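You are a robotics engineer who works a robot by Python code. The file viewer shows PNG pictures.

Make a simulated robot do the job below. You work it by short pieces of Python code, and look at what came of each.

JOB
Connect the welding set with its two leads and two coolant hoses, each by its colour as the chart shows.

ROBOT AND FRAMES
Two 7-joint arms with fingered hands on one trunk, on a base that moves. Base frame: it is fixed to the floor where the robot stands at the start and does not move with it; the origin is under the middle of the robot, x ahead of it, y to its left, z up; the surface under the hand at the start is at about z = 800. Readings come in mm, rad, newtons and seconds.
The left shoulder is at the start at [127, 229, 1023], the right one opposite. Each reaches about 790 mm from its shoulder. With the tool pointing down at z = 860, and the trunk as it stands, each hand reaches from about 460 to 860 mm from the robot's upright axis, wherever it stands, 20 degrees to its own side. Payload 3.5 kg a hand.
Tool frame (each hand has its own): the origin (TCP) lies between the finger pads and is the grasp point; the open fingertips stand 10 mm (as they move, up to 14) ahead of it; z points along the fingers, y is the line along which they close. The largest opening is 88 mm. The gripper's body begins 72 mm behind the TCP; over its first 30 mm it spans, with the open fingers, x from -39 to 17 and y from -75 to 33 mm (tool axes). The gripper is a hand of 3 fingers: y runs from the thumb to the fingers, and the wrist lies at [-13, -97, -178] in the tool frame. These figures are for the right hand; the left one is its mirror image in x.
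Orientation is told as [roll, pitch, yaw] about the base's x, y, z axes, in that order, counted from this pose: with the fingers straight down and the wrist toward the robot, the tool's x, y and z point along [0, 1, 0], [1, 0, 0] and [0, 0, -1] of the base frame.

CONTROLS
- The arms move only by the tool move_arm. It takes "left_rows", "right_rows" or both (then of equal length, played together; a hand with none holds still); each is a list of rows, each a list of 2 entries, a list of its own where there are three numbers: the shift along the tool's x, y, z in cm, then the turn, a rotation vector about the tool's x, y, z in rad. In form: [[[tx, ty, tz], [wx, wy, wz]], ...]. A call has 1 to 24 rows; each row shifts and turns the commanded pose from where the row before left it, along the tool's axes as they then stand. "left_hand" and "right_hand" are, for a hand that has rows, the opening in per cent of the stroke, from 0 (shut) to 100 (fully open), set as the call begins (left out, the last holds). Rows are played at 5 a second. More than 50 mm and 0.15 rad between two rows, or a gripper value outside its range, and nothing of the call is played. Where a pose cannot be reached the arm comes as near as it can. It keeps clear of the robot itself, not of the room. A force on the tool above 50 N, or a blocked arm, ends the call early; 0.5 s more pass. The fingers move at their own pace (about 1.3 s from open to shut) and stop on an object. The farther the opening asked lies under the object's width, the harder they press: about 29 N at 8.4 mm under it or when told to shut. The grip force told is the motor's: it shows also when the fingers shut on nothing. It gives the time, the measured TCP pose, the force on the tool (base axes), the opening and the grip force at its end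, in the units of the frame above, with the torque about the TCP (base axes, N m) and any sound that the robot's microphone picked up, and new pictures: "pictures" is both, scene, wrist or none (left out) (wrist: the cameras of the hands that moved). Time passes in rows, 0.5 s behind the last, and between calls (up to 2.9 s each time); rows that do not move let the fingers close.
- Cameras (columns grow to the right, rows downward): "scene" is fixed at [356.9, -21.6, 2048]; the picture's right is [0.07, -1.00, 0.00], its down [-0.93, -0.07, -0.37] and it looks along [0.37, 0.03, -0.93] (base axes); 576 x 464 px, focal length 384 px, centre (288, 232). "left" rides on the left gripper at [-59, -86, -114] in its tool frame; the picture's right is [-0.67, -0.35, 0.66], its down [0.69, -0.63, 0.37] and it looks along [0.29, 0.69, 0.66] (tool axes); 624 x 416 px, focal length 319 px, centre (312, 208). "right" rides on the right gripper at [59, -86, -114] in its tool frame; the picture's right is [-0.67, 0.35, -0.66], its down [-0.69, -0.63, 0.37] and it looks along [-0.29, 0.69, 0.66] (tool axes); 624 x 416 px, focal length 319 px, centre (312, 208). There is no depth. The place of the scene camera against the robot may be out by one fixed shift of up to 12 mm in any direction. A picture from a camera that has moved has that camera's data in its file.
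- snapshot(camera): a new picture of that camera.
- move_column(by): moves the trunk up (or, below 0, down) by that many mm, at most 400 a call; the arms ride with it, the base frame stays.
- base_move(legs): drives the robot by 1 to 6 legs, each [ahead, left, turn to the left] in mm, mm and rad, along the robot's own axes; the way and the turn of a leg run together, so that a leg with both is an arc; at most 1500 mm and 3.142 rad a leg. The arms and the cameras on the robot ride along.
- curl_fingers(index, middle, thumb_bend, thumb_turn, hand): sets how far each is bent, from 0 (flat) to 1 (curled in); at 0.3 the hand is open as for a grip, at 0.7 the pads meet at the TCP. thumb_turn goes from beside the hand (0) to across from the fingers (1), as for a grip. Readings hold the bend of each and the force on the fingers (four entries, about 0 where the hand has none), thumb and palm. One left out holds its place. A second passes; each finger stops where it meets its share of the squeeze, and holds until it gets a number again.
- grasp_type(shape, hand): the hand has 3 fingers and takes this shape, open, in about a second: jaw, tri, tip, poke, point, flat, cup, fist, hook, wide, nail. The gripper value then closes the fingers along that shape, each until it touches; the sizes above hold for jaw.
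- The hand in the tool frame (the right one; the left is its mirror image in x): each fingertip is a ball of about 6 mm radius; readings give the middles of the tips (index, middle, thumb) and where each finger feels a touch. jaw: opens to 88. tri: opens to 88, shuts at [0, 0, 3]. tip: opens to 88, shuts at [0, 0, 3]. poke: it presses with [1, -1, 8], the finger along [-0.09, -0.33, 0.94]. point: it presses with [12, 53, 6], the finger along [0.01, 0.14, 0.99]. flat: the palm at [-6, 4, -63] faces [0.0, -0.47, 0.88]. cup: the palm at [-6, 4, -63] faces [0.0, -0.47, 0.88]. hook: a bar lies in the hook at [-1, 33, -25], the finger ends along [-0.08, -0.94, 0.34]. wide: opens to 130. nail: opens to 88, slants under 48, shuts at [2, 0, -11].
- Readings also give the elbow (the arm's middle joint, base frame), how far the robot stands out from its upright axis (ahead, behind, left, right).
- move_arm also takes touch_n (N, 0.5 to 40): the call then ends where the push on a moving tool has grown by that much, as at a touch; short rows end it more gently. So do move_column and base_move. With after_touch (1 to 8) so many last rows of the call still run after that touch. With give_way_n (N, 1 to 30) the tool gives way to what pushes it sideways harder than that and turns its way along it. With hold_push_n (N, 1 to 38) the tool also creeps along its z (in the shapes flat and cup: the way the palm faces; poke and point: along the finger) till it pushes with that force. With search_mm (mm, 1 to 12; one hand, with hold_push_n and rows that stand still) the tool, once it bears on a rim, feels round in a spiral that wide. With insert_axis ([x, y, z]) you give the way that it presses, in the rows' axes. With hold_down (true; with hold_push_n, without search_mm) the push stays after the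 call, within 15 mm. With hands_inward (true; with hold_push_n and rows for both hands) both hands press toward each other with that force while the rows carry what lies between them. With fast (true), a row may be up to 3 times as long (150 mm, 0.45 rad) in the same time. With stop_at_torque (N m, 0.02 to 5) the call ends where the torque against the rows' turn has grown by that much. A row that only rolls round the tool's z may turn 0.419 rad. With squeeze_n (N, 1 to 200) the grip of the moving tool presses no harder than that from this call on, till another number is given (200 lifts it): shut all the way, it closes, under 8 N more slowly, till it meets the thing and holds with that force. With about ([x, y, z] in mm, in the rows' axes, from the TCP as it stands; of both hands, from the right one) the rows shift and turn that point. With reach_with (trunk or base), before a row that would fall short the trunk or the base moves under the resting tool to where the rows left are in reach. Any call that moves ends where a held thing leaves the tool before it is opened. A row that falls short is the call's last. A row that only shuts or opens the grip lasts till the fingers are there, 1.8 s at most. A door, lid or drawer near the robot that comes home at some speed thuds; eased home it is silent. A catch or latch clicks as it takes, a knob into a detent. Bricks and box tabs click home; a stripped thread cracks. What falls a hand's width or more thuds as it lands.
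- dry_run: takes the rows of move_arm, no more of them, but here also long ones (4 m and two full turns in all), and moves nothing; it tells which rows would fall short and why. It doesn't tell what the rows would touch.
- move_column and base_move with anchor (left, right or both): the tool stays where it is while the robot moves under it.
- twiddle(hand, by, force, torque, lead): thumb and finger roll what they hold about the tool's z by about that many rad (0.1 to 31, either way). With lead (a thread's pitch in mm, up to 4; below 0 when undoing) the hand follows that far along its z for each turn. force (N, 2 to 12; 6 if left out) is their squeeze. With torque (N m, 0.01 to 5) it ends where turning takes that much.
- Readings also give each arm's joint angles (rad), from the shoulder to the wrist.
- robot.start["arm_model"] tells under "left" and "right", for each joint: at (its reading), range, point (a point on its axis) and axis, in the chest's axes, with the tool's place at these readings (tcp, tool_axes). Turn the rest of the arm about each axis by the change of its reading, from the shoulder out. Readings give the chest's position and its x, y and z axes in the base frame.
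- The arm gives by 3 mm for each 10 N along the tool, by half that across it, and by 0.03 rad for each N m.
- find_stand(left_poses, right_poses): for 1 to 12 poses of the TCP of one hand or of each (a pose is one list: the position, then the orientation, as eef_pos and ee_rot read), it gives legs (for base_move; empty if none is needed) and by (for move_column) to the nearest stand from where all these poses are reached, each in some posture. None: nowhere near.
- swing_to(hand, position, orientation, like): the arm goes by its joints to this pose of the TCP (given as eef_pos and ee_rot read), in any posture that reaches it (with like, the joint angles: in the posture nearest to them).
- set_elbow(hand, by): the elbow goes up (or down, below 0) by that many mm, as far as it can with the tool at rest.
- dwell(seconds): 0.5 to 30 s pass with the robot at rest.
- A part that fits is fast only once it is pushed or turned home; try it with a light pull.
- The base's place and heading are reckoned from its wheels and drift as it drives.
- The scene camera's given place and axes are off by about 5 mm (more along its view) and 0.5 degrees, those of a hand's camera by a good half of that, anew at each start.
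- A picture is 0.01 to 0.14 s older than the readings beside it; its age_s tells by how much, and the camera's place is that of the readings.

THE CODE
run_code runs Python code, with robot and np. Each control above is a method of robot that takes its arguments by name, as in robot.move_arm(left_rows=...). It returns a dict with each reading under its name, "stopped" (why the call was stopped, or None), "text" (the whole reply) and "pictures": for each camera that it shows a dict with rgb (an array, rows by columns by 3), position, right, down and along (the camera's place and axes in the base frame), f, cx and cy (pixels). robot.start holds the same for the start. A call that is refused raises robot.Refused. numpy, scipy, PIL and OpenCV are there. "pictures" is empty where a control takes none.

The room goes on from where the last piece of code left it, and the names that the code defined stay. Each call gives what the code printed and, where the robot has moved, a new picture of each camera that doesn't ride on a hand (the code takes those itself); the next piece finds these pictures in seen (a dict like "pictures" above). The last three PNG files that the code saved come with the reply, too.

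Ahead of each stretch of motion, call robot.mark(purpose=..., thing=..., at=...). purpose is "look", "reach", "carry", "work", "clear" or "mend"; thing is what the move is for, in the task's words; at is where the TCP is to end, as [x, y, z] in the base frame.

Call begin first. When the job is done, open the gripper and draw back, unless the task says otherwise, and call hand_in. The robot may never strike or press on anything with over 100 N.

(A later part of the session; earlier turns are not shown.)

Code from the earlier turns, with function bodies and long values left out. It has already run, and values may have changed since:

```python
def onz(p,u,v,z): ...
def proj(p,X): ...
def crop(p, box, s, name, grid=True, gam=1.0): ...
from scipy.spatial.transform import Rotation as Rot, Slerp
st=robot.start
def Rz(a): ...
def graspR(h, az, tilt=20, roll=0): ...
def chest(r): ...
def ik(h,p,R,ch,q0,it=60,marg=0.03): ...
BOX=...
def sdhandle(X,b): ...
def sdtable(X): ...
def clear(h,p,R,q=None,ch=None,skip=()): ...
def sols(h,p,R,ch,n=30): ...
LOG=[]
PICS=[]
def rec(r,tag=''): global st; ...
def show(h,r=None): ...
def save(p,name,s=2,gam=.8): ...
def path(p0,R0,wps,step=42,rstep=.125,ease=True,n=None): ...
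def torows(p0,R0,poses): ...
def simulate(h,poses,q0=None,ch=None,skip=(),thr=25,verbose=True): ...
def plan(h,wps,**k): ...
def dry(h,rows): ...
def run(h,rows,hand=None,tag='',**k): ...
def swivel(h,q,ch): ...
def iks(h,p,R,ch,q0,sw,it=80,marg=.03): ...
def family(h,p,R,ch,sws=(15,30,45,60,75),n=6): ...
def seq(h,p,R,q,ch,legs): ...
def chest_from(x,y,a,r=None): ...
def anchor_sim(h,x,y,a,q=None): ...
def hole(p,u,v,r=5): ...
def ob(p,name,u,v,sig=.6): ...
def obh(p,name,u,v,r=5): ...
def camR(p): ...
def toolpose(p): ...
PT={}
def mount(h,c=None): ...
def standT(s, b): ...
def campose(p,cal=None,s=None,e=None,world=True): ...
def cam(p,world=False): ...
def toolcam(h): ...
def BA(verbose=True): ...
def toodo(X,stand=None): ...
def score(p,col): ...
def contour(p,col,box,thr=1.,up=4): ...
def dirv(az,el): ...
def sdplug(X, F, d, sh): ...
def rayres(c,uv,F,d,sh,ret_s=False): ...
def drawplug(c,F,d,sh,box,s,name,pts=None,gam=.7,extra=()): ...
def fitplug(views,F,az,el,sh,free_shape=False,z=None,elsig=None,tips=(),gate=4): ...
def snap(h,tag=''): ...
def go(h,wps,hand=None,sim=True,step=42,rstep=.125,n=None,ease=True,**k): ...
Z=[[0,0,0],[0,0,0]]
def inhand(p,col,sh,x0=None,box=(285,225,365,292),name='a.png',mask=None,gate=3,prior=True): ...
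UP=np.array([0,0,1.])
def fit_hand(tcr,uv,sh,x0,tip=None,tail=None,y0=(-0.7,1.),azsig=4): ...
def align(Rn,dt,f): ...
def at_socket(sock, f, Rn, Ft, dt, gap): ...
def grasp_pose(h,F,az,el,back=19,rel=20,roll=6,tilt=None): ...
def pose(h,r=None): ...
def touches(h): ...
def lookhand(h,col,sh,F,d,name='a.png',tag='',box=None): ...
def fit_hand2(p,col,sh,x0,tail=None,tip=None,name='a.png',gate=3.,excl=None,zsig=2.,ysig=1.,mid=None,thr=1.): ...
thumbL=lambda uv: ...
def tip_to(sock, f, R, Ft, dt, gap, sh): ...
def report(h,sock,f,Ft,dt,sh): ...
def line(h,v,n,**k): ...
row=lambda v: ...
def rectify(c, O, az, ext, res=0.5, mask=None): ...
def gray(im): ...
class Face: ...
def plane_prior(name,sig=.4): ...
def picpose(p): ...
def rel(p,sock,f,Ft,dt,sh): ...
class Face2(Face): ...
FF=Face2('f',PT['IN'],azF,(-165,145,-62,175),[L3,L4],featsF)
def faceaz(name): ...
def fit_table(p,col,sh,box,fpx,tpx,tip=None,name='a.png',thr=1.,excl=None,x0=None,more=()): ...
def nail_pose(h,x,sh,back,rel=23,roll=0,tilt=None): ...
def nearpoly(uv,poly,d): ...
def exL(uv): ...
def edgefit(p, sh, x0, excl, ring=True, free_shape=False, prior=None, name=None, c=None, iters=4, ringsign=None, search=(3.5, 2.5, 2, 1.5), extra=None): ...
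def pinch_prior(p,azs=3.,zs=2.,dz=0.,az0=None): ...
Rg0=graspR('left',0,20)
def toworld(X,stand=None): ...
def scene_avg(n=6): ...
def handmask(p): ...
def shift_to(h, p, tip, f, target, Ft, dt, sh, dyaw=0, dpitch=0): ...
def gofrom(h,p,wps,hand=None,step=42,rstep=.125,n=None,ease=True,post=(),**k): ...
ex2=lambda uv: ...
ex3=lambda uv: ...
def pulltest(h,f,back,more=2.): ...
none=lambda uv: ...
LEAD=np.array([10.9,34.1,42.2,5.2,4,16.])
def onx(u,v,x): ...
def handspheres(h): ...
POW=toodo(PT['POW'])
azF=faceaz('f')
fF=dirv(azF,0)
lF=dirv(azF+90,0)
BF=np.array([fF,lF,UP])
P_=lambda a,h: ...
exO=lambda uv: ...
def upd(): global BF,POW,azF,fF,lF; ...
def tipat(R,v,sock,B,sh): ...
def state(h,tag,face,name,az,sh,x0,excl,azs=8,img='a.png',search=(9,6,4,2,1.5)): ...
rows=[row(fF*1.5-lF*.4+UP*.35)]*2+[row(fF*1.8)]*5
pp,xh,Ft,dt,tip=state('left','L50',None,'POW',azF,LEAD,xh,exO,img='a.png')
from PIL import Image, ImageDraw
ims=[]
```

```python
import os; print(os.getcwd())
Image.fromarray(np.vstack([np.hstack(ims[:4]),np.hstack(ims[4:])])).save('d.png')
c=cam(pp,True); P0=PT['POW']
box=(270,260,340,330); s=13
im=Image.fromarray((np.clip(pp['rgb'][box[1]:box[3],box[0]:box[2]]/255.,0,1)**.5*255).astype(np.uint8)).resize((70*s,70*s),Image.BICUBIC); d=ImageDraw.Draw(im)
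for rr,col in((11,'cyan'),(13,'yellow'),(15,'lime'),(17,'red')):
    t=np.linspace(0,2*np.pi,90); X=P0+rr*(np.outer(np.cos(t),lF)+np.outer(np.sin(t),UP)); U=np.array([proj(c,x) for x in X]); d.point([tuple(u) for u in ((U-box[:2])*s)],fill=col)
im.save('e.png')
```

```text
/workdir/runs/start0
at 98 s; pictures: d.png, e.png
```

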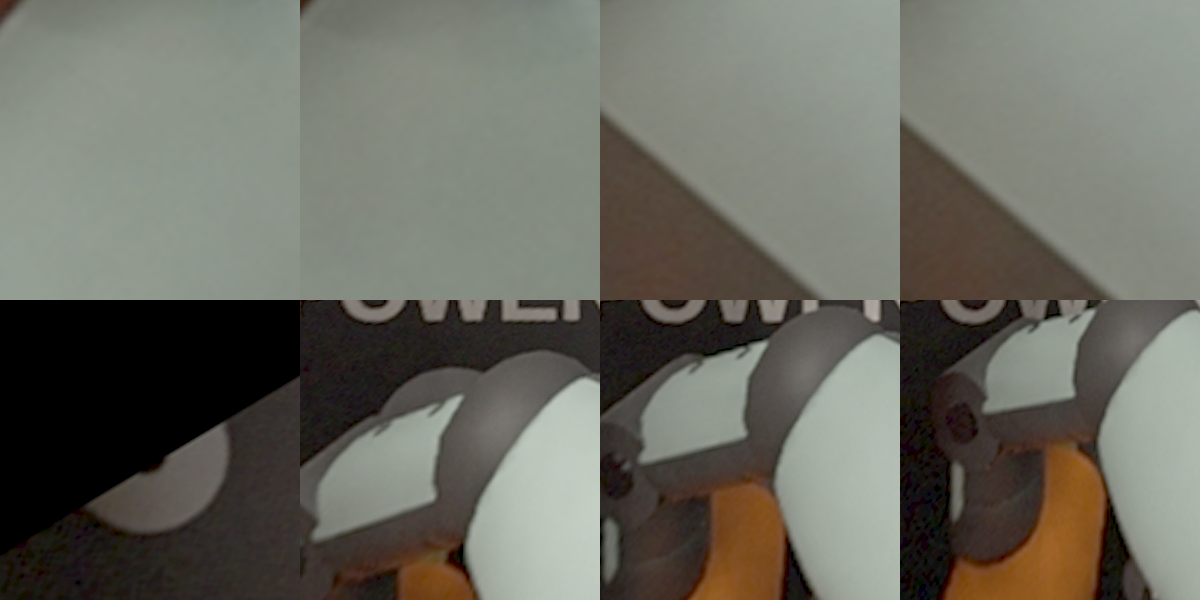

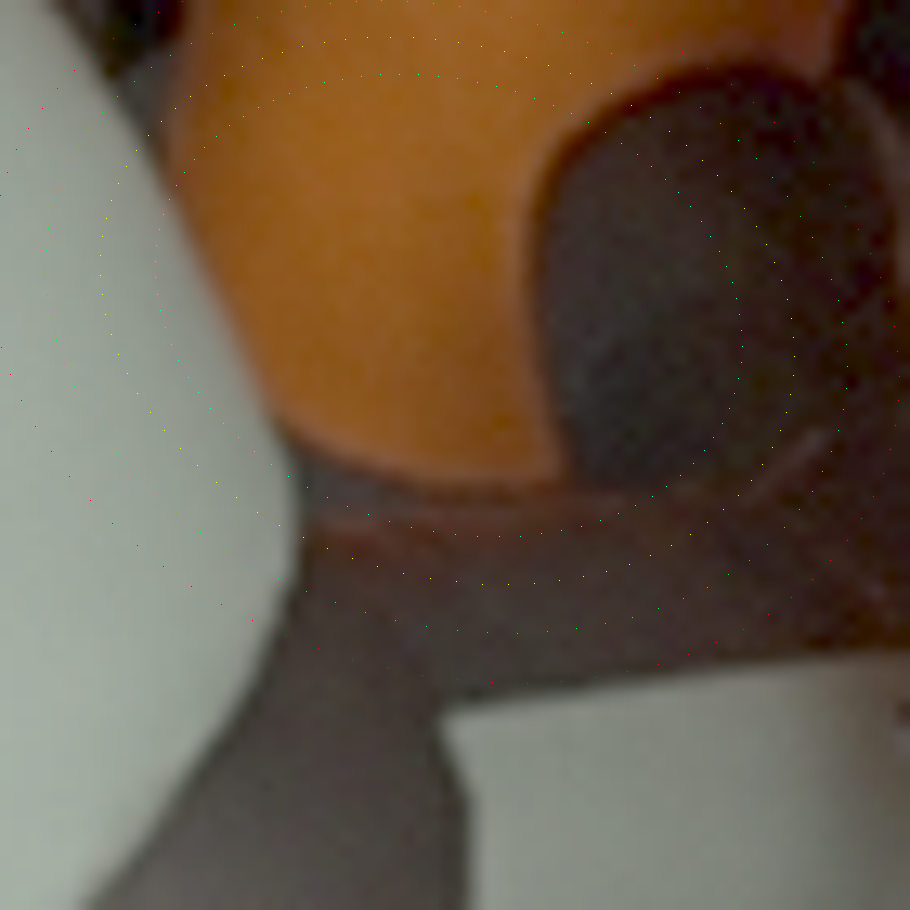

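```python
for p_ in PICS[-3:]:
    print(p_['tag'],FF.add(p_))
BA(False); upd()
tip=rel(pp,POW,fF,Ft,dt,LEAD)
t_,R_=picpose(pp); tp=pp['tips']@R_.T+t_
print('tips rel',(tp-POW)@BF.T)
piv=(tp[0]*.8+tp[2]*.2)
def rock(dp,dy,v):
    Q=Rot.from_rotvec(np.radians(UP*dy-lF*dp)).as_matrix()
    return piv+Q@(t_-piv)+BF.T@np.array(v),Q@R_
print(clear('left',t_,R_))
for dp,dy in((-9,0),(-9,-3),(-6,0)):
    p2,R2=rock(dp,dy,[1.5+3,-.7,2.5]); print(dp,dy,clear('left',p2,R2))
```

```text
L48 2
L49 0
L50 0
   L50 tip rel socket (in,left,up) [11.26 -0.03  1.76] front [-4.73 -0.61  1.53] yaw,pitch [2.06 0.82]
tips rel [[-15.63  -4.86 -13.62]
 [-25.88 -36.49  12.56]
 [-18.58   3.93  13.59]]
{'fing': (4, 'grey'), 'thumb': (4, 'grey'), 'palm': (18, 'grey'), 'flange': (22, 'grey'), 'cam': (24, 'red'), 'wrist': (30, 'grey')}
-9 0 {'fing': (-1, 'grey'), 'thumb': (-7, 'grey'), 'palm': (4, 'grey'), 'flange': (1, 'grey'), 'cam': (23, 'red'), 'wrist': (2, 'grey')}
-9 -3 {'fing': (1, 'grey'), 'thumb': (-7, 'grey'), 'palm': (7, 'grey'), 'flange': (5, 'grey'), 'cam': (18, 'red'), 'wrist': (7, 'grey')}
-6 0 {'fing': (-1, 'grey'), 'thumb': (-5, 'grey'), 'palm': (8, 'grey'), 'flange': (6, 'grey'), 'cam': (24, 'red'), 'wrist': (10, 'grey')}
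at 98 s; pictures: none, as the robot has not moved
```

```python
print(BOX)
n,X,r=handspheres('left'); W=(X@R_.T+t_-POW)@BF.T
for a,b,c_,d in zip(n,X,W,r): print(a,b.round(0),c_.round(1),d,'gap',round(-c_[0]-d,1))
```

```text
{'red': ((np.float64(469.61930726041817), np.float64(402.1874839537247)), -10.2, 326, 243, 1036), 'grey': ((np.float64(820.9754960538953), np.float64(111.94607977639242)), np.float64(-4.93018728744851), 338, 280, 1017), 'blue': ((648, -198), -7.5, 331, 245, 998), 'green': ((866, 533), -7, 100, 98, 920)}
fing [ -3.  12. -11.] [-15.3  -4.1 -13. ] 6.2 gap 9.1
fing [ -3.  27. -15.] [-18.2 -11.6 -26.3] 7.0 gap 11.2
fing [ -3.  36. -36.] [-29.8 -31.1 -29.3] 7.5 gap 22.3
fing [ -4.  25. -62.] [-43.8 -48.3 -11.9] 10.0 gap 33.8
fing [  9.  15. -27.] [-13.8 -24.1 -10.3] 8.0 gap 5.8
fing [ 11.  32. -42.] [-20.9 -42.1 -22.3] 8.0 gap 12.9
fing [ 13.  25. -65.] [-31.  -59.6  -9.2] 10.0 gap 21.0
thumb [ -2. -18. -11.] [-12.9   3.7  15.3] 6.3 gap 6.6
thumb [ -2. -38. -16.] [-14.8   5.   35.9] 8.0 gap 6.8
thumb [ -1. -40. -32.] [-22.   -7.2  42.6] 8.0 gap 14.0
thumb [ -1. -42. -48.] [-30.6 -19.8  49.4] 9.5 gap 21.1
thumb [  0. -26. -60.] [-36.8 -34.3  36.8] 18.0 gap 18.8
thumb [  0. -36. -80.] [-46.8 -47.5  51.8] 17.0 gap 29.8
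palm [  6.   8. -80.] [-44.  -63.2  10.3] 22.0 gap 22.0
palm [ 10. -20. -92.] [-45.6 -66.9  40.8] 26.0 gap 19.6
palm [  12.  -45. -105.] [-49.5 -71.3  68.4] 27.0 gap 22.5
flange [  13.  -62. -131.] [-61.5 -87.9  91.8] 38.0 gap 23.5
cam [ -64.  -90. -120.] [-119.4  -30.9  107.2] 17.0 gap 102.4
cam [ -35.  -80. -135.] [-103.3  -60.9  104.8] 14.0 gap 89.3
wrist [  13.  -97. -178.] [ -84.7 -115.7  137.9] 53.0 gap 31.7
at 98 s; pictures: none, as the robot has not moved
```

```python
p2,R2=rock(-5.5,-2,[1.8,-.8,2.0]); print(clear('left',p2,R2))
r=gofrom('left',pp,[(p2,R2)],n=6,ease=False,post=[Z])
pp,xh,Ft,dt,tip=state('left','L51',None,'POW',azF,LEAD,xh,exO,img='a.png')
save(pp,'b.png')
```

```text
{'fing': (3, 'grey'), 'thumb': (-2, 'grey'), 'palm': (13, 'grey'), 'flange': (13, 'grey'), 'cam': (21, 'red'), 'wrist': (17, 'grey')}
t 99.4 stopped None | pos [841.5, 342.5, 850.8] rot [0.096, 1.243, -2.152] F [-28.5, -0.5, -3.2] T [0.1, -0.06, -0.21] gap 15.0 grip 26.0
  tips [[-2.1, 13.2, -11.0], [7.7, -2.7, -49.5], [-9.9, -13.8, -14.1]] ff [31.1, 0.0, 0.0, 0.1, 28.0, 0.0] q [1.658, 0.988, -1.152, 0.726, 1.457, -1.459, -1.662] elbow [474.4, 218.6, 996.3] chest [163.2, -179.0, 1002.7]
  extra {'left_touch': [[-2.1, 10.3, -10.0], None, [-7.7, -10.1, -12.5]], "left joints allow a turn about the tool's z of": [0.349, -2.443], 'heard': 'snap'}
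  touch(plug frame) [[-5.4, -10.3, 8.7], None, [-11.5, 10.1, 9.1]] tips [[-5.7, -13.2, 9.6], [-9.7, 2.7, 49.1], [-14.1, 13.8, 9.9]]
L51 x [  1.44   2.85   8.32   9.41 -14.49] sd [0.34 0.42 0.29 0.74 0.45] cost 6.0 n 51 tip [16.72  5.38  4.31]
   L51 tip rel socket (in,left,up) [14.15 -0.63  1.25] front [-1.84 -1.27  1.33] yaw,pitch [ 2.31 -0.29]
   feats 0 F(in,left,up) [-28.34  -3.03  -3.2 ]
at 99 s; pictures: scene, a.png, b.png
```

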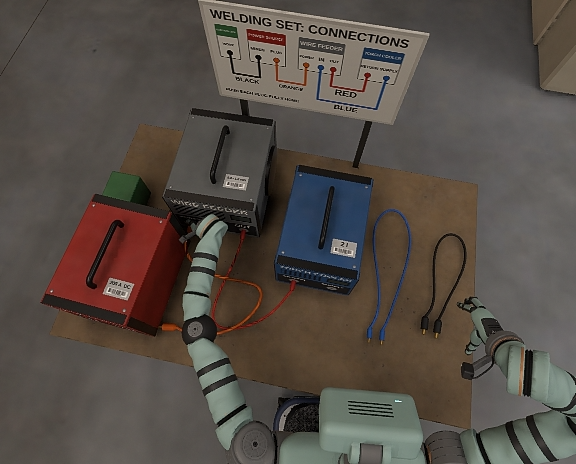

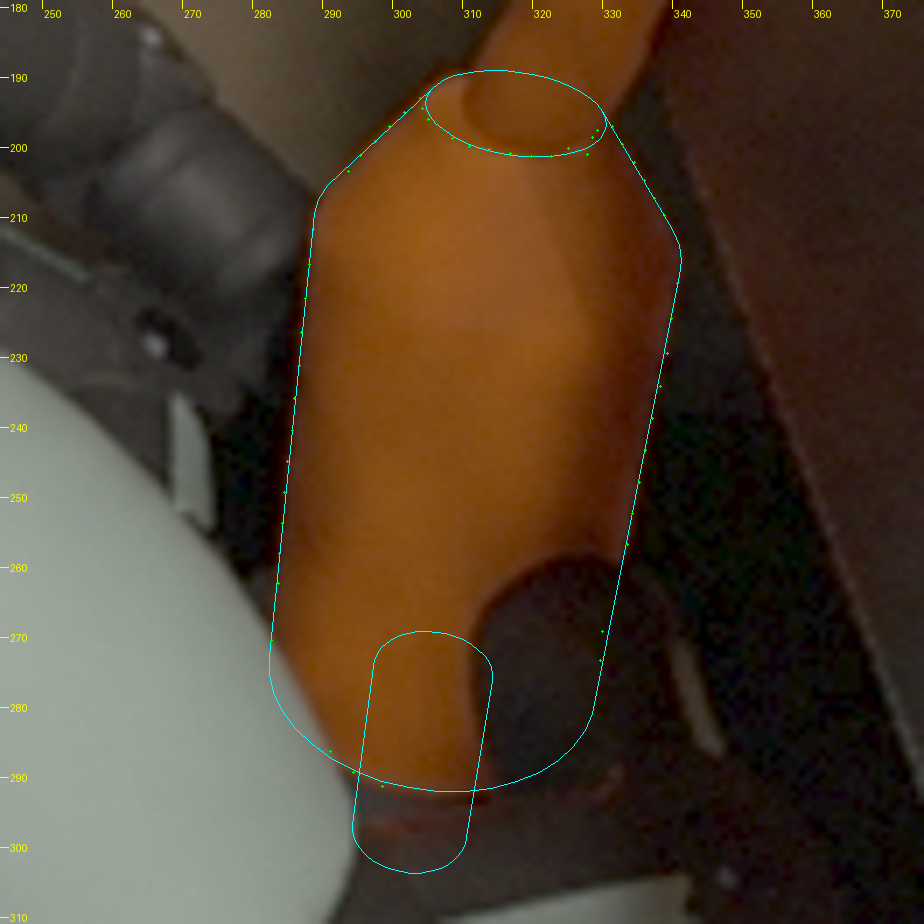

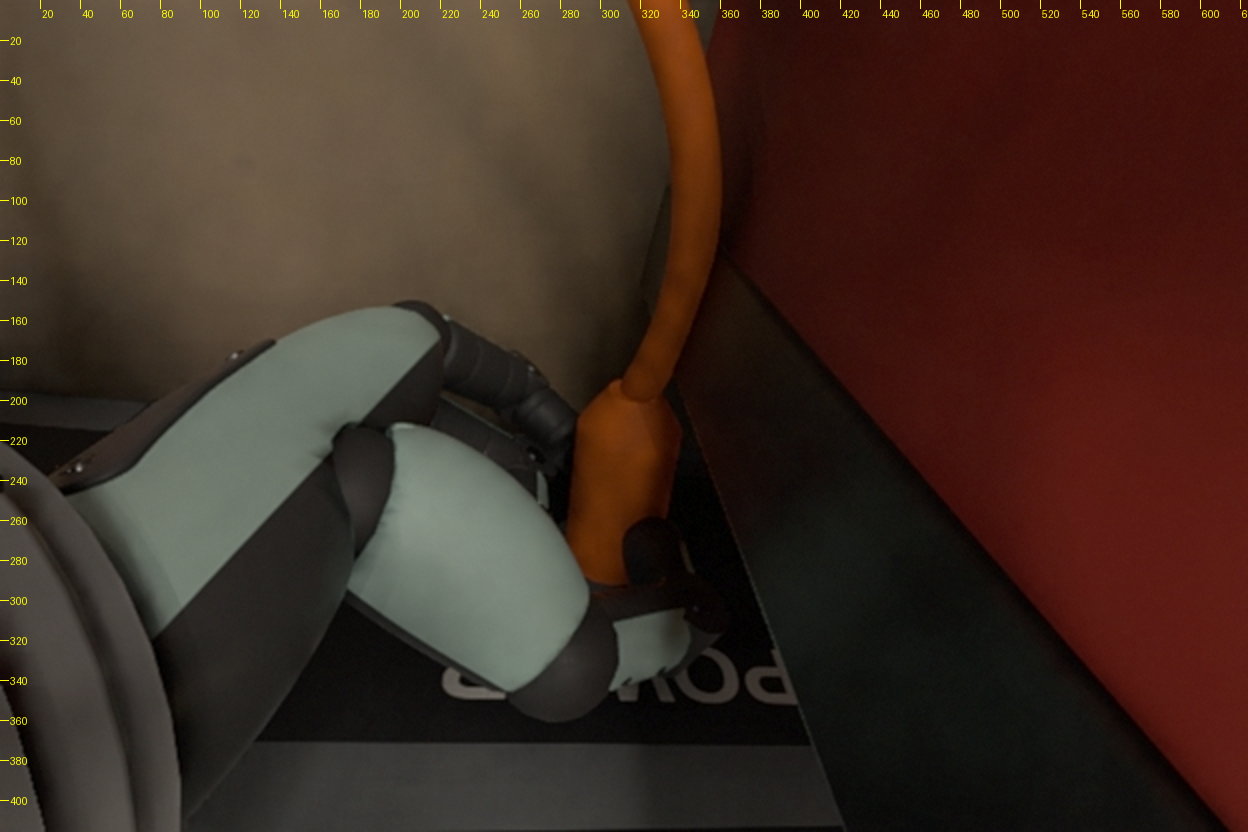

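```python
t_,R_=picpose(pp); tp=pp['tips']@R_.T+t_; piv=(tp[0]+tp[2])/2
p2,R2=rock(4,1,[-10.5,-.4,-1.0])
r=gofrom('left',pp,[(p2,R2)],n=3,ease=False,post=[Z,Z])
F=np.array(st['left_mean force']); print(BF@F)
if F@fF<3:
    p,R=pose('left'); run('left',[row(-fF*min(3.5,(4.5-F@fF)*.35)),Z,Z]); print(BF@np.array(st['left_mean force']))
pp,xh,Ft,dt,tip=state('left','L52',None,'POW',azF,LEAD,xh,exO,img='a.png')
```

```text
t 100.4 stopped None | pos [837.1, 342.2, 850.0] rot [0.303, 1.271, -1.939] F [-1.6, 1.4, 3.7] T [-0.01, 0.1, -0.05] gap 13.6 grip 26.1
  tips [[-2.1, 12.3, -10.2], [7.7, -2.7, -49.5], [-6.1, -14.7, -13.0]] ff [24.5, 0.0, 0.0, 0.1, 29.7, 0.0] q [1.62, 1.073, -1.15, 0.894, 1.421, -1.424, -1.543] elbow [460.2, 240.0, 999.9] chest [168.4, -179.0, 1002.1]
  extra {'left_mean force': [-2.4, 1.57, 3.73], 'left_touch': [[-0.8, 10.2, -8.9], None, [-6.6, -10.5, -12.0]], 'right_mean force': [0.54, -0.25, -0.09], "left joints allow a turn about the tool's z of": [0.698, -2.269]}
  touch(plug frame) [[-3.8, -10.2, 8.1], None, [-10.3, 10.5, 9.0]] tips [[-5.5, -12.3, 8.9], [-9.7, 2.7, 49.1], [-10.2, 14.7, 10.1]]
[-2.53  1.35  3.73]
t 101.1 stopped None | pos [836.5, 341.6, 850.1] rot [0.308, 1.269, -1.93] F [3.8, 2.0, 2.7] T [-0.03, 0.07, 0.04] gap 12.9 grip 25.8
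  tips [[-2.6, 12.4, -10.0], [7.7, -2.7, -49.5], [-5.9, -15.7, -11.6]] ff [23.6, 0.1, 0.1, 0.0, 29.2, 0.0] q [1.616, 1.08, -1.15, 0.908, 1.421, -1.428, -1.532] elbow [458.0, 244.1, 998.2] chest [168.9, -178.8, 1002.1]
  extra {'left_mean force': [2.31, 2.33, 3.13], 'left_touch': [[-0.7, 10.5, -9.3], None, [-4.8, -11.0, -10.8]], 'right_mean force': [-0.25, 0.07, 0.09], "left joints allow a turn about the tool's z of": [0.873, -2.269]}
[2.09 2.53 3.13]
L52 x [  4.82   3.92   7.51   5.35 -15.05] sd [0.38 0.36 0.28 0.59 0.4 ] cost 4.8 n 50 tip [20.2   5.36  3.36]
   L52 tip rel socket (in,left,up) [13.65 -0.02  1.31] front [-2.33 -0.73  1.36] yaw,pitch [ 2.52 -0.19]
   feats 0 F(in,left,up) [2.09 2.53 3.13]
at 101 s; pictures: scene, a.png
```

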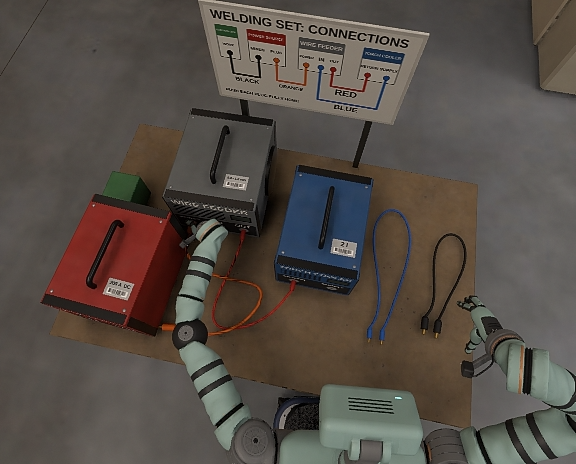

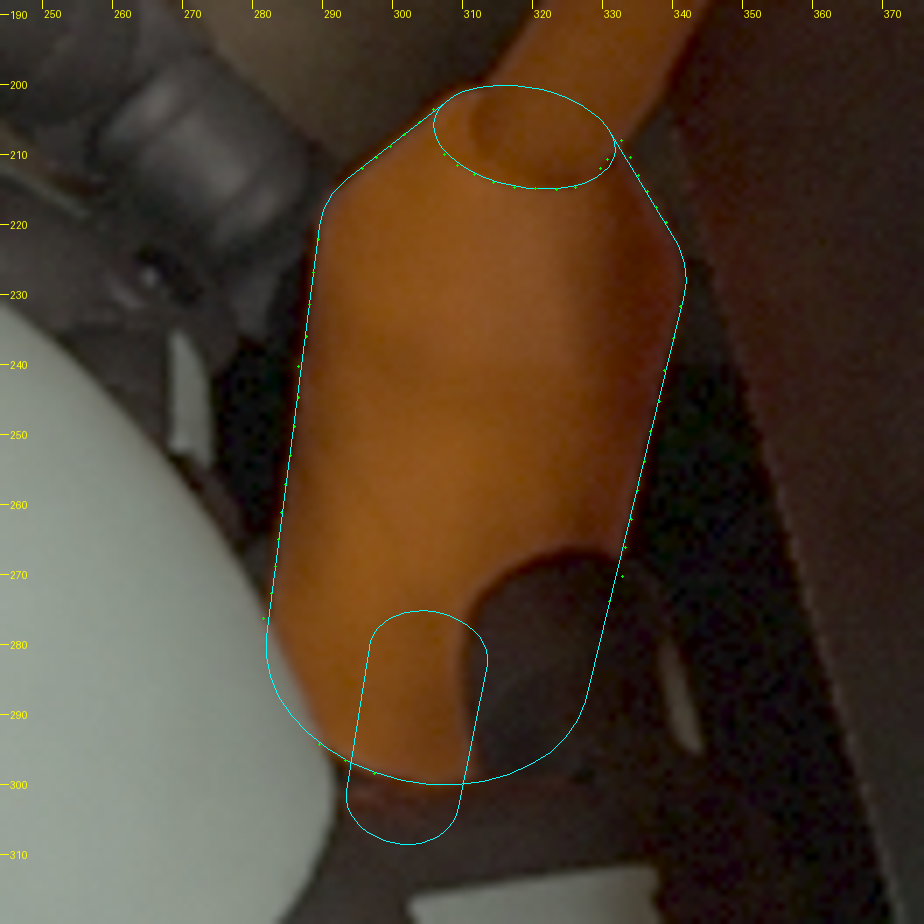

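```python
p,R=pose('left'); run('left',[row(-fF*1.6-UP*-.3),Z,Z]); print(BF@np.array(st['left_mean force']))
pp,xh,Ft,dt,tip=state('left','L53',None,'POW',azF,LEAD,xh,exO,img='a.png')
s=snap('scene'); crop(s,(100,170,330,380),5,'b.png',.8)
```

```text
t 101.8 stopped None | pos [836.5, 342.2, 850.3] rot [0.313, 1.27, -1.927] F [5.7, 0.8, 2.2] T [-0.01, 0.01, 0.03] gap 12.3 grip 26.2
  tips [[-2.3, 11.5, -9.4], [7.7, -2.7, -49.5], [-5.1, -14.4, -12.1]] ff [22.4, 0.1, 0.0, 0.1, 26.9, 0.1] q [1.614, 1.087, -1.15, 0.92, 1.421, -1.429, -1.525] elbow [456.0, 242.6, 1001.8] chest [168.5, -179.3, 1002.7]
  extra {'left_mean force': [5.05, 1.26, 3.29], 'left_touch': [[-2.5, 10.0, -8.7], None, [-4.4, -10.7, -10.9]], 'right_mean force': [0.15, -0.43, -0.29], "left joints allow a turn about the tool's z of": [0.873, -2.269]}
[4.92 1.7  3.29]
L53 x [  5.71   3.86   7.1    5.47 -14.78] sd [0.4  0.36 0.29 0.59 0.42] cost 6.4 n 51 tip [21.11  5.33  3.02]
   L53 tip rel socket (in,left,up) [12.05 -0.    1.96] front [-3.93 -0.65  1.93] yaw,pitch [2.32 0.09]
   feats 0 F(in,left,up) [4.92 1.7  3.29]
at 102 s; pictures: scene, a.png, b.png
```

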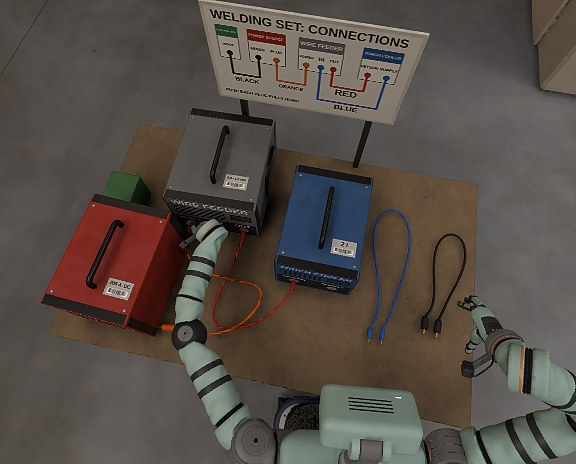

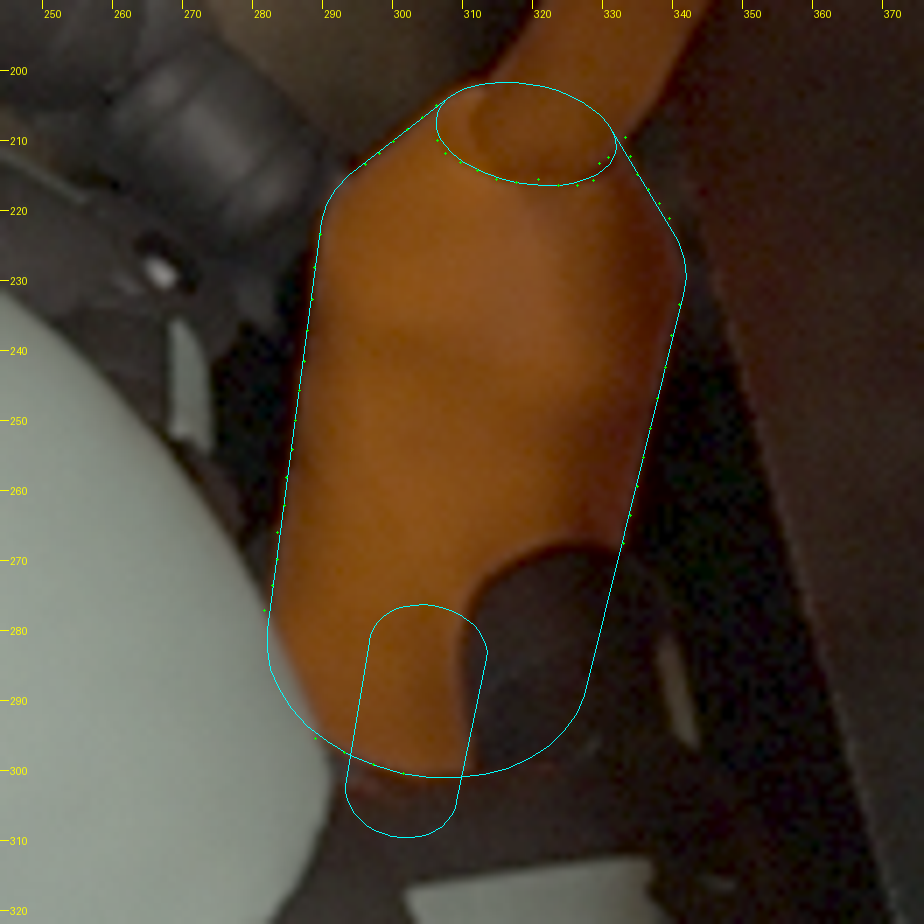

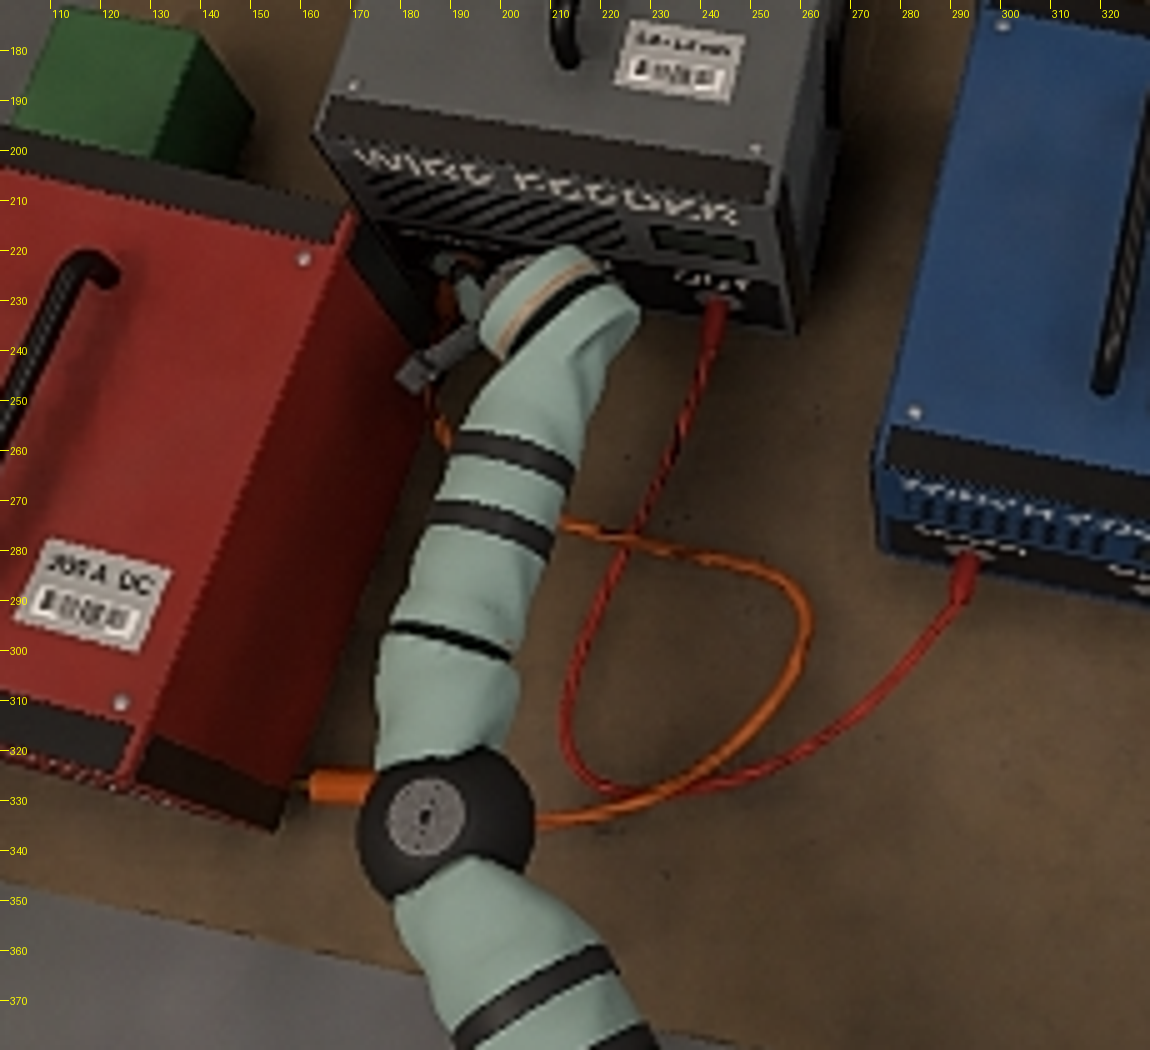

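```python
am=robot.start['arm_model']['left']
print({k:np.array(v).round(2).tolist() for k,v in am.items() if k in('range',)})
S=scene_avg(); cS=cam(S)
print(onz(cS,162,327,811),onz(cS,175,327.3,811),onz(cS,157,327,811))
crop(S,(145,310,195,345),20,'a.png',.7)
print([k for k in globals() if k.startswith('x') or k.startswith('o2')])
for p_ in PICS:
    if p_['tag'] in('L38','L41','L42'): print(p_['tag'],proj(cam(p_),np.array([495,375,811.])))
```

```text
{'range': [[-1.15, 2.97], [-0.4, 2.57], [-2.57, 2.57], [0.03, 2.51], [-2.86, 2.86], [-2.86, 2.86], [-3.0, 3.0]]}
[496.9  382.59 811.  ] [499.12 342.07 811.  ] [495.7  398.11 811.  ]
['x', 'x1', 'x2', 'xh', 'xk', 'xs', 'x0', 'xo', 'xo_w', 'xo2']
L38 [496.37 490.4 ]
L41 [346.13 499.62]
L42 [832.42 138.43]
at 102 s; pictures: a.png
```

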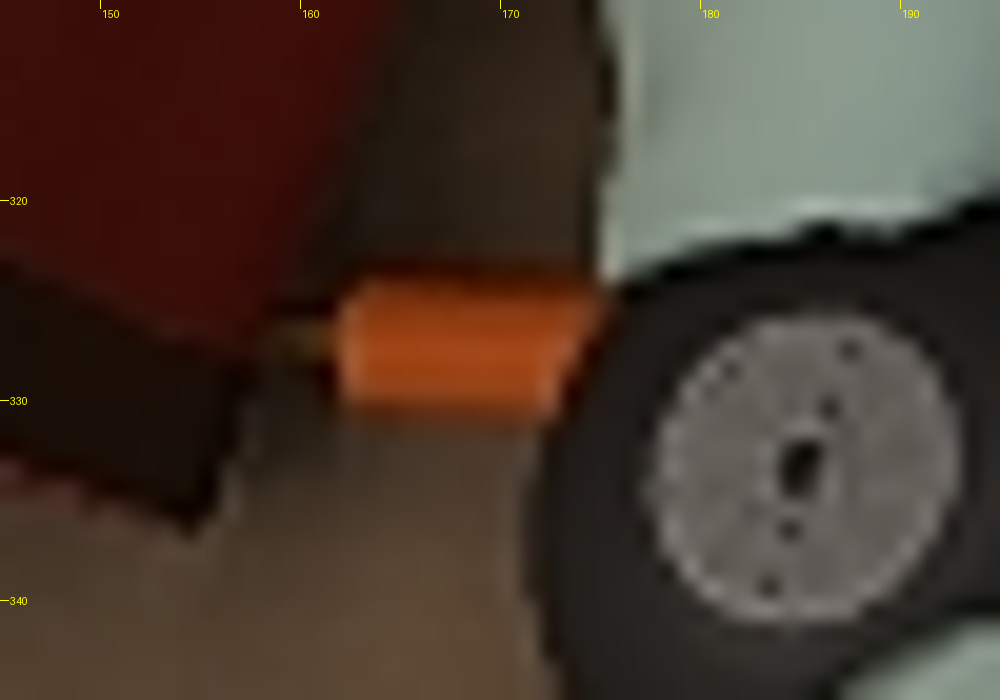

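```python
p,R=pose('left'); print(p,R[:,2])
xo2=np.r_[toodo([497,382,811.]),93,0]
def lead_pose(h,x,back=18,tilt=22,roll=0,z=811.5):
    R=graspR(h,x[3],tilt,roll); sg=1 if h=='left' else -1
    mid=np.array([-2*sg,-2.5,-11.]); G=x[:3]-dirv(*x[3:5])*back; G[2]=z
    return G-R@mid,R
pg,Rg=lead_pose('left',xo2); print(pg,clear('left',pg,Rg))
W1=(p-R[:,2]*38-fF*8+UP*8,R)
W2=(np.array([730,240,925.]),graspR('left',5,22,50))
W3=(np.array([570,275,915.]),graspR('left',65,22,10))
W4=(pg-Rg[:,2]*65,Rg)
q=np.array(st['left_joint angles']); ch=chest(st)
ps=path(p,R,[W1]); q1=simulate('left',ps,q,ch)
ps=path(*W1,[W2,W3,W4]); q2=simulate('left',ps,q1,ch,thr=50)
ps=path(*W4,[(pg,Rg)]); q3=simulate('left',ps,q2,ch,thr=50)
PLUS=np.array([482,462,854.]); fP=dirv(-10.2,0)
for roll in (0,20,40):
    Rp=graspR('left',-10.2,22,roll); Ft0,dt0=Rg0.T@np.array([11,2.3,9.]),Rg0.T@np.array([1,0,0.])
    pP=tip_to(PLUS,fP,Rp,Ft0,dt0,15,LEAD)
    ws=[(pg+[-15,-20,45],graspR('left',85,22,0)),(np.array([415,390,865.]),graspR('left',40,22,roll/2)),(pP,Rp)]
    print(roll,pP); q4=simulate('left',path(pg,Rg,ws),q3,ch,thr=60)
```

```text
[835.67 342.09 850.36] [ 0.61  0.74 -0.28]
[502.96 369.75 802.05] {'fing': (16, 'red'), 'thumb': (30, 'red'), 'palm': (26, 'red'), 'flange': (39, 'red'), 'cam': (72, 'table'), 'wrist': (57, 'red')}
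sim n 3 err 0.0 dq 0.16 q [ 1.61  1.19 -1.16  1.2   1.47 -1.56 -1.33] elbow [ 437.  268. 1011.] {'fing': (13, 'grey'), 'thumb': (12, 'grey')}
sim n 20 err 0.0 dq 0.16 q [ 1.41  2.33 -1.36  2.28  1.35 -0.85  0.83] elbow [ 144.  319. 1134.] {'fing': (40, 'grey'), 'thumb': (32, 'red')}
sim n 3 err 0.0 dq 0.17 q [ 1.39  2.25 -1.56  2.21  1.03 -0.69  0.96] elbow [ 165.  330. 1121.] {'fing': (16, 'red'), 'thumb': (30, 'red'), 'palm': (26, 'red'), 'flange': (39, 'red')}
0 [440.58 467.12 844.06]
sim n 16 err 48.7 dq 0.69 q [ 2.94  2.38 -2.4   1.16  2.83 -2.28 -1.54] elbow [180. 350. 983.] {'fing': (26, 'red'), 'thumb': (38, 'red'), 'palm': (36, 'red'), 'flange': (39, 'red'), 'wrist': (42, 'red'), 'fore': (53, 'red')}
20 [441.21 470.6  843.88]
sim n 17 err 26.8 dq 0.47 q [ 1.94  2.22 -1.92  1.38  2.83 -1.66 -2.06] elbow [ 164.  344. 1080.] {'fing': (26, 'red'), 'thumb': (38, 'red'), 'palm': (35, 'red'), 'flange': (39, 'red'), 'wrist': (42, 'red'), 'fore': (47, 'red')}
40 [441.81 473.93 844.91]
sim n 18 err 4.5 dq 0.41 q [ 1.81  2.35 -1.79  1.73  2.35 -1.28 -2.02] elbow [ 125.  331. 1091.] {'fing': (26, 'red'), 'thumb': (38, 'red'), 'palm': (35, 'red'), 'flange': (39, 'red'), 'wrist': (42, 'red'), 'fore': (47, 'red')}
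at 102 s; pictures: none, as the robot has not moved
```

```python
def anchor_q(h,p,R,q,b0,b1):
    for t in np.linspace(0,1,8)[1:]:
        b=np.array(b0)+(np.array(b1)-np.array(b0))*t; c=chest_from(*b); q,e=ik(h,p,R,c,q)
    return q,c,e
b0=np.array(st['robot x, y, heading'])*[1,1,180/np.pi]
qW2=simulate('left',path(*W1,[W2]),q1,ch,thr=50)
for b1 in [(60,-30,2),(0,0,2),(-50,50,2),(60,-60,20),(0,-20,20),(-60,100,5)]:
    print('STAND',b1)
    qa,c,e=anchor_q('left',*W2,qW2,b0,b1); print(' anchor',e,qa,clear('left',*W2,qa,c))
    qb=simulate('left',path(*W2,[W3,W4,(pg,Rg)]),qa,c,thr=50,skip=('fing','thumb','palm','flange','cam'))
    for roll in (0,25):
        Rp=graspR('left',-10.2,22,roll); pP=tip_to(PLUS,fP,Rp,Ft0,dt0,15,LEAD)
        ws=[(pg+[-15,-20,45],graspR('left',85,22,0)),(np.array([415,390,865.]),graspR('left',40,22,roll/2)),(pP,Rp),(pP+fP*35,Rp)]
        q4=simulate('left',path(pg,Rg,ws),qb,c,thr=50,skip=('fing','thumb','palm','flange','cam'))
```

```text
sim n 6 err 0.0 dq 0.15 q [ 1.77  1.3  -1.13  1.41  2.   -1.93 -0.65] elbow [ 421.  278. 1055.] {'fing': (40, 'grey'), 'thumb': (29, 'red')}
STAND (60, -30, 2)
 anchor 0.00633363606113494 [ 1.92  0.93 -1.23  1.27  2.02 -2.02 -0.38] {'fing': (90, 'grey'), 'thumb': (95, 'red'), 'palm': (91, 'grey'), 'flange': (95, 'grey'), 'cam': (133, 'red'), 'wrist': (112, 'blue'), 'upper': (13, 'red'), 'fore': (15, 'red')}
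sim n 18 err 0.0 dq 0.33 q [ 1.    1.9  -0.88  2.46  1.2  -1.41  1.53] elbow [ 221.  500. 1077.] {'upper': (-2, 'red'), 'fore': (-3, 'red')}
sim n 17 err 32.3 dq 0.75 q [ 2.78  2.23 -2.49  1.63  2.83 -1.72 -1.53] elbow [ 157.  505. 1024.] {'wrist': (7, 'red'), 'fore': (12, 'red')}
sim n 18 err 23.8 dq 0.66 q [ 1.51  2.18 -1.42  1.98  2.52 -1.19 -1.66] elbow [ 147.  489. 1111.] {'wrist': (7, 'red'), 'fore': (12, 'red')}
STAND (0, 0, 2)
 anchor 0.004048216722379296 [ 1.98  0.63 -1.2   0.74  1.89 -1.95 -0.64] {'fing': (90, 'grey'), 'thumb': (95, 'red'), 'palm': (91, 'grey'), 'flange': (95, 'grey'), 'cam': (133, 'red'), 'wrist': (112, 'blue'), 'upper': (75, 'red'), 'fore': (75, 'red')}
sim n 18 err 0.0 dq 0.17 q [ 1.56  1.66 -1.38  2.29  1.26 -1.54  1.57] elbow [ 230.  518. 1056.] {'upper': (28, 'red'), 'fore': (5, 'red')}
sim n 17 err 31.6 dq 0.58 q [ 2.69  2.02 -2.54  1.68  2.83 -1.39 -1.65] elbow [ 136.  532. 1070.] {'wrist': (7, 'red'), 'fore': (29, 'red')}
sim n 18 err 0.0 dq 0.26 q [ 1.74  1.97 -1.54  1.88  2.42 -1.24 -1.46] elbow [ 144.  528. 1090.] {'wrist': (7, 'red'), 'fore': (12, 'red')}
STAND (-50, 50, 2)
 anchor 223.04533422485235 [ 2.23  0.17 -0.6   0.06  1.04 -1.56 -1.17] {'fing': (90, 'grey'), 'thumb': (95, 'red'), 'palm': (91, 'grey'), 'flange': (95, 'grey'), 'cam': (133, 'red'), 'wrist': (112, 'blue'), 'upper': (202, 'red'), 'fore': (148, 'blue')}
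sim n 18 err 455.6 dq 0.47 q [ 1.83  0.39  0.02  0.06  0.35 -1.59  0.46] elbow [ 378.  295. 1016.] {'fore': (6, 'red')}
sim n 17 err 378.9 dq 0.6 q [ 1.66  0.97  0.01  0.06  2.27 -2.72 -1.2 ] elbow [ 322.  464. 1022.] {'wrist': (7, 'red'), 'fore': (-60, 'red')}
sim n 18 err 360.5 dq 0.17 q [ 1.79  0.88  0.08  0.06  1.51 -2.38 -1.51] elbow [ 337.  435. 1047.] {'wrist': (7, 'red'), 'fore': (-47, 'red')}
STAND (60, -60, 20)
 anchor 0.0100243276822456 [ 2.09  0.27 -1.17  0.48  1.85 -1.86 -0.87] {'fing': (90, 'grey'), 'thumb': (95, 'red'), 'palm': (91, 'grey'), 'flange': (95, 'grey'), 'cam': (133, 'red'), 'wrist': (112, 'blue'), 'upper': (130, 'red'), 'fore': (115, 'red')}
sim n 18 err 0.0 dq 0.19 q [ 1.57  1.38 -1.29  2.18  1.24 -1.51  1.37] elbow [ 195.  494. 1025.] {'fore': (20, 'red')}
sim n 17 err 0.0 dq 0.41 q [ 1.14  1.36 -0.57  1.36  2.79 -1.92 -1.32] elbow [161. 503. 973.] {'wrist': (7, 'red'), 'fore': (12, 'red')}
sim n 18 err 0.0 dq 0.24 q [ 1.58  1.6  -1.22  1.71  2.42 -1.43 -1.46] elbow [ 138.  502. 1055.] {'wrist': (7, 'red'), 'fore': (12, 'red')}
STAND (0, -20, 20)
 anchor 279.62439931965037 [ 2.34 -0.07 -0.54  0.06  1.05 -1.45 -1.28] {'fing': (90, 'grey'), 'thumb': (95, 'red'), 'palm': (91, 'grey'), 'flange': (95, 'grey'), 'cam': (133, 'red'), 'wrist': (112, 'blue'), 'upper': (243, 'red'), 'fore': (160, 'blue')}
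sim n 18 err 502.6 dq 0.73 q [ 1.    0.51 -0.28  1.95  1.05 -2.28  0.97] elbow [203. 407. 796.] {}
sim n 17 err 0.0 dq 0.17 q [ 1.17  0.75  0.1   1.25  2.62 -2.73 -0.59] elbow [206. 469. 874.] {'wrist': (7, 'red'), 'fore': (12, 'red')}
sim n 18 err 0.0 dq 0.18 q [ 1.12  0.71  0.05  1.56  2.36 -2.83 -0.53] elbow [204. 461. 857.] {'wrist': (7, 'red'), 'fore': (12, 'red')}
STAND (-60, 100, 5)
 anchor 115.31503901193297 [ 1.89  0.27 -0.57  0.67  1.18 -2.05 -0.6 ] {'fing': (90, 'grey'), 'thumb': (95, 'red'), 'palm': (91, 'grey'), 'flange': (95, 'grey'), 'cam': (133, 'red'), 'wrist': (112, 'blue'), 'upper': (88, 'red'), 'fore': (64, 'red')}
sim n 18 err 389.3 dq 0.38 q [ 1.02  0.62 -0.38  2.    1.24 -2.55  1.46] elbow [246. 487. 814.] {'fore': (38, 'red')}
sim n 17 err 0.0 dq 0.2 q [ 0.96  0.7   0.33  1.6   2.61 -2.79 -0.24] elbow [224. 526. 826.] {'wrist': (7, 'red'), 'fore': (12, 'red')}
sim n 18 err 0.0 dq 0.22 q [ 0.97  0.77  0.13  1.81  2.39 -2.83 -0.21] elbow [224. 537. 838.] {'wrist': (7, 'red'), 'fore': (12, 'red')}
at 102 s; pictures: none, as the robot has not moved
```

```python
pg,Rg=lead_pose('left',xo2,tilt=26); W4=(pg-Rg[:,2]*65,Rg)
q3=simulate('left',path(*W1,[W2,W3,W4,(pg,Rg)]),q1,ch,thr=40)
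def ride(p,R,b0,b1):
    Q=Rz(b1[2]-b0[2]); return Q@(p-[b0[0],b0[1],0])+[b1[0],b1[1],0],Q@R
SK=('fing','thumb','palm','flange','cam')
for C1,b1 in [((np.array([490,300,870.]),graspR('left',35,26,15)),(60,-80,10)),((np.array([480,310,870.]),graspR('left',25,26,20)),(20,-60,2)),((np.array([490,300,870.]),graspR('left',10,26,20)),(70,-90,12))]:
    print('STAND',b1)
    qa=simulate('left',path(pg,Rg,[(pg+[-3,-22,35],graspR('left',85,26,0)),C1]),q3,ch,thr=40)
    c=chest_from(*b1); pa,Ra=ride(*C1,b0,b1); print(' ride',pa,[min(v[0] for v in clear('left',*ride(*C1,b0,b0+(np.array(b1)-b0)*t)).values()) for t in (0,.25,.5,.75,1)])
    for roll in (10,25):
        Rp=graspR('left',-10.2,26,roll); pP=tip_to(PLUS,fP,Rp,Ft0,dt0,15,LEAD)
        ws=[(pP-fP*25,Rp),(pP+fP*31,Rp)]
        q4=simulate('left',path(pa,Ra,ws),qa,c,thr=50,skip=SK)
```

```text
sim n 22 err 0.0 dq 0.21 q [ 1.37  2.24 -1.54  2.24  0.94 -0.77  1.05] elbow [ 169.  331. 1121.] {'fing': (18, 'red'), 'thumb': (30, 'red'), 'palm': (30, 'red')}
STAND (60, -80, 10)
sim n 10 err 0.0 dq 0.31 q [ 1.43  2.38 -1.33  2.22  2.23 -0.8  -0.87] elbow [ 131.  313. 1138.] {'fing': (29, 'red'), 'thumb': (39, 'red')}
 ride [383.38 453.04 870.  ] [66, 45, 40, 36, 57]
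sim n 11 err 12.9 dq 0.35 q [ 2.63  1.93 -2.54  1.6   2.83 -1.38 -1.9 ] elbow [ 140.  464. 1087.] {'wrist': (22, 'red'), 'fore': (32, 'red')}
sim n 11 err 0.0 dq 0.16 q [ 1.67  1.97 -1.52  1.78  2.54 -1.24 -1.79] elbow [ 130.  463. 1089.] {'wrist': (22, 'red'), 'fore': (27, 'red')}
STAND (20, -60, 2)
sim n 12 err 0.0 dq 0.33 q [ 1.48  2.38 -1.37  2.19  2.31 -0.92 -1.08] elbow [ 127.  314. 1133.] {'fing': (29, 'red'), 'thumb': (39, 'red')}
 ride [404.38 432.81 870.  ] [59, 40, 38, 38, 48]
sim n 8 err 0.0 dq 0.31 q [ 2.34  2.04 -2.23  1.57  2.83 -1.45 -1.84] elbow [ 144.  472. 1073.] {'wrist': (22, 'red'), 'fore': (27, 'red')}
sim n 8 err 0.0 dq 0.18 q [ 1.66  2.08 -1.56  1.78  2.56 -1.21 -1.8 ] elbow [ 131.  467. 1096.] {'wrist': (22, 'red'), 'fore': (27, 'red')}
STAND (70, -90, 12)
sim n 14 err 0.0 dq 0.33 q [ 1.58  2.33 -1.43  2.13  2.45 -1.05 -1.36] elbow [ 138.  324. 1119.] {'fing': (29, 'red'), 'thumb': (39, 'red')}
 ride [374.58 454.   870.  ] [44, 33, 41, 54, 80]
sim n 8 err 21.8 dq 0.55 q [ 2.62  1.9  -2.54  1.61  2.83 -1.36 -1.92] elbow [ 137.  456. 1091.] {'wrist': (22, 'red'), 'fore': (36, 'red')}
sim n 8 err 0.0 dq 0.13 q [ 1.68  1.93 -1.52  1.76  2.55 -1.26 -1.8 ] elbow [ 131.  457. 1087.] {'wrist': (22, 'red'), 'fore': (27, 'red')}
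at 102 s; pictures: none, as the robot has not moved
```

```python
robot.mark(purpose='clear',thing='orange lead plug in feeder POWER',at=W1[0].tolist())
p,R=pose('left')
rows=[row(fF*1.2),Z]+torows(p+fF*1.2,R,path(p+fF*1.2,R,[(p-R[:,2]*16+fF*1,R),W1],n=5))
r=run('left',rows,hand=36,touch_n=14); touches('left')
pp=snap('left','L54'); save(pp,'b.png'); u=proj(cam(pp),POW); print(u); crop(pp,(int(u[0])-60,int(u[1])-70,int(u[0])+60,int(u[1])+50),8,'a.png',1.8)
```

```text
t 104.5 stopped None | pos [803.4, 313.6, 868.5] rot [0.316, 1.268, -1.925] F [-0.5, 0.5, 0.0] T [-0.01, -0.01, -0.01] gap 33.1 grip 0.0
  tips [[-0.7, 22.1, -11.4], [6.8, -2.8, -39.8], [-2.0, -23.1, -10.7]] ff [0.0, 0.0, 0.0, 0.0, 0.1, 0.0] q [1.602, 1.213, -1.148, 1.236, 1.471, -1.58, -1.302] elbow [430.4, 274.8, 1012.1] chest [168.0, -179.1, 1002.8]
  extra {"left joints allow a turn about the tool's z of": [3.142, -4.363]}
  touch(plug frame) [None, None, None] tips [[-4.6, -22.1, 10.5], [-7.2, 2.8, 39.7], [-5.5, 23.1, 9.4]]
[348.38 298.74]
at 105 s; pictures: scene, b.png, a.png
```

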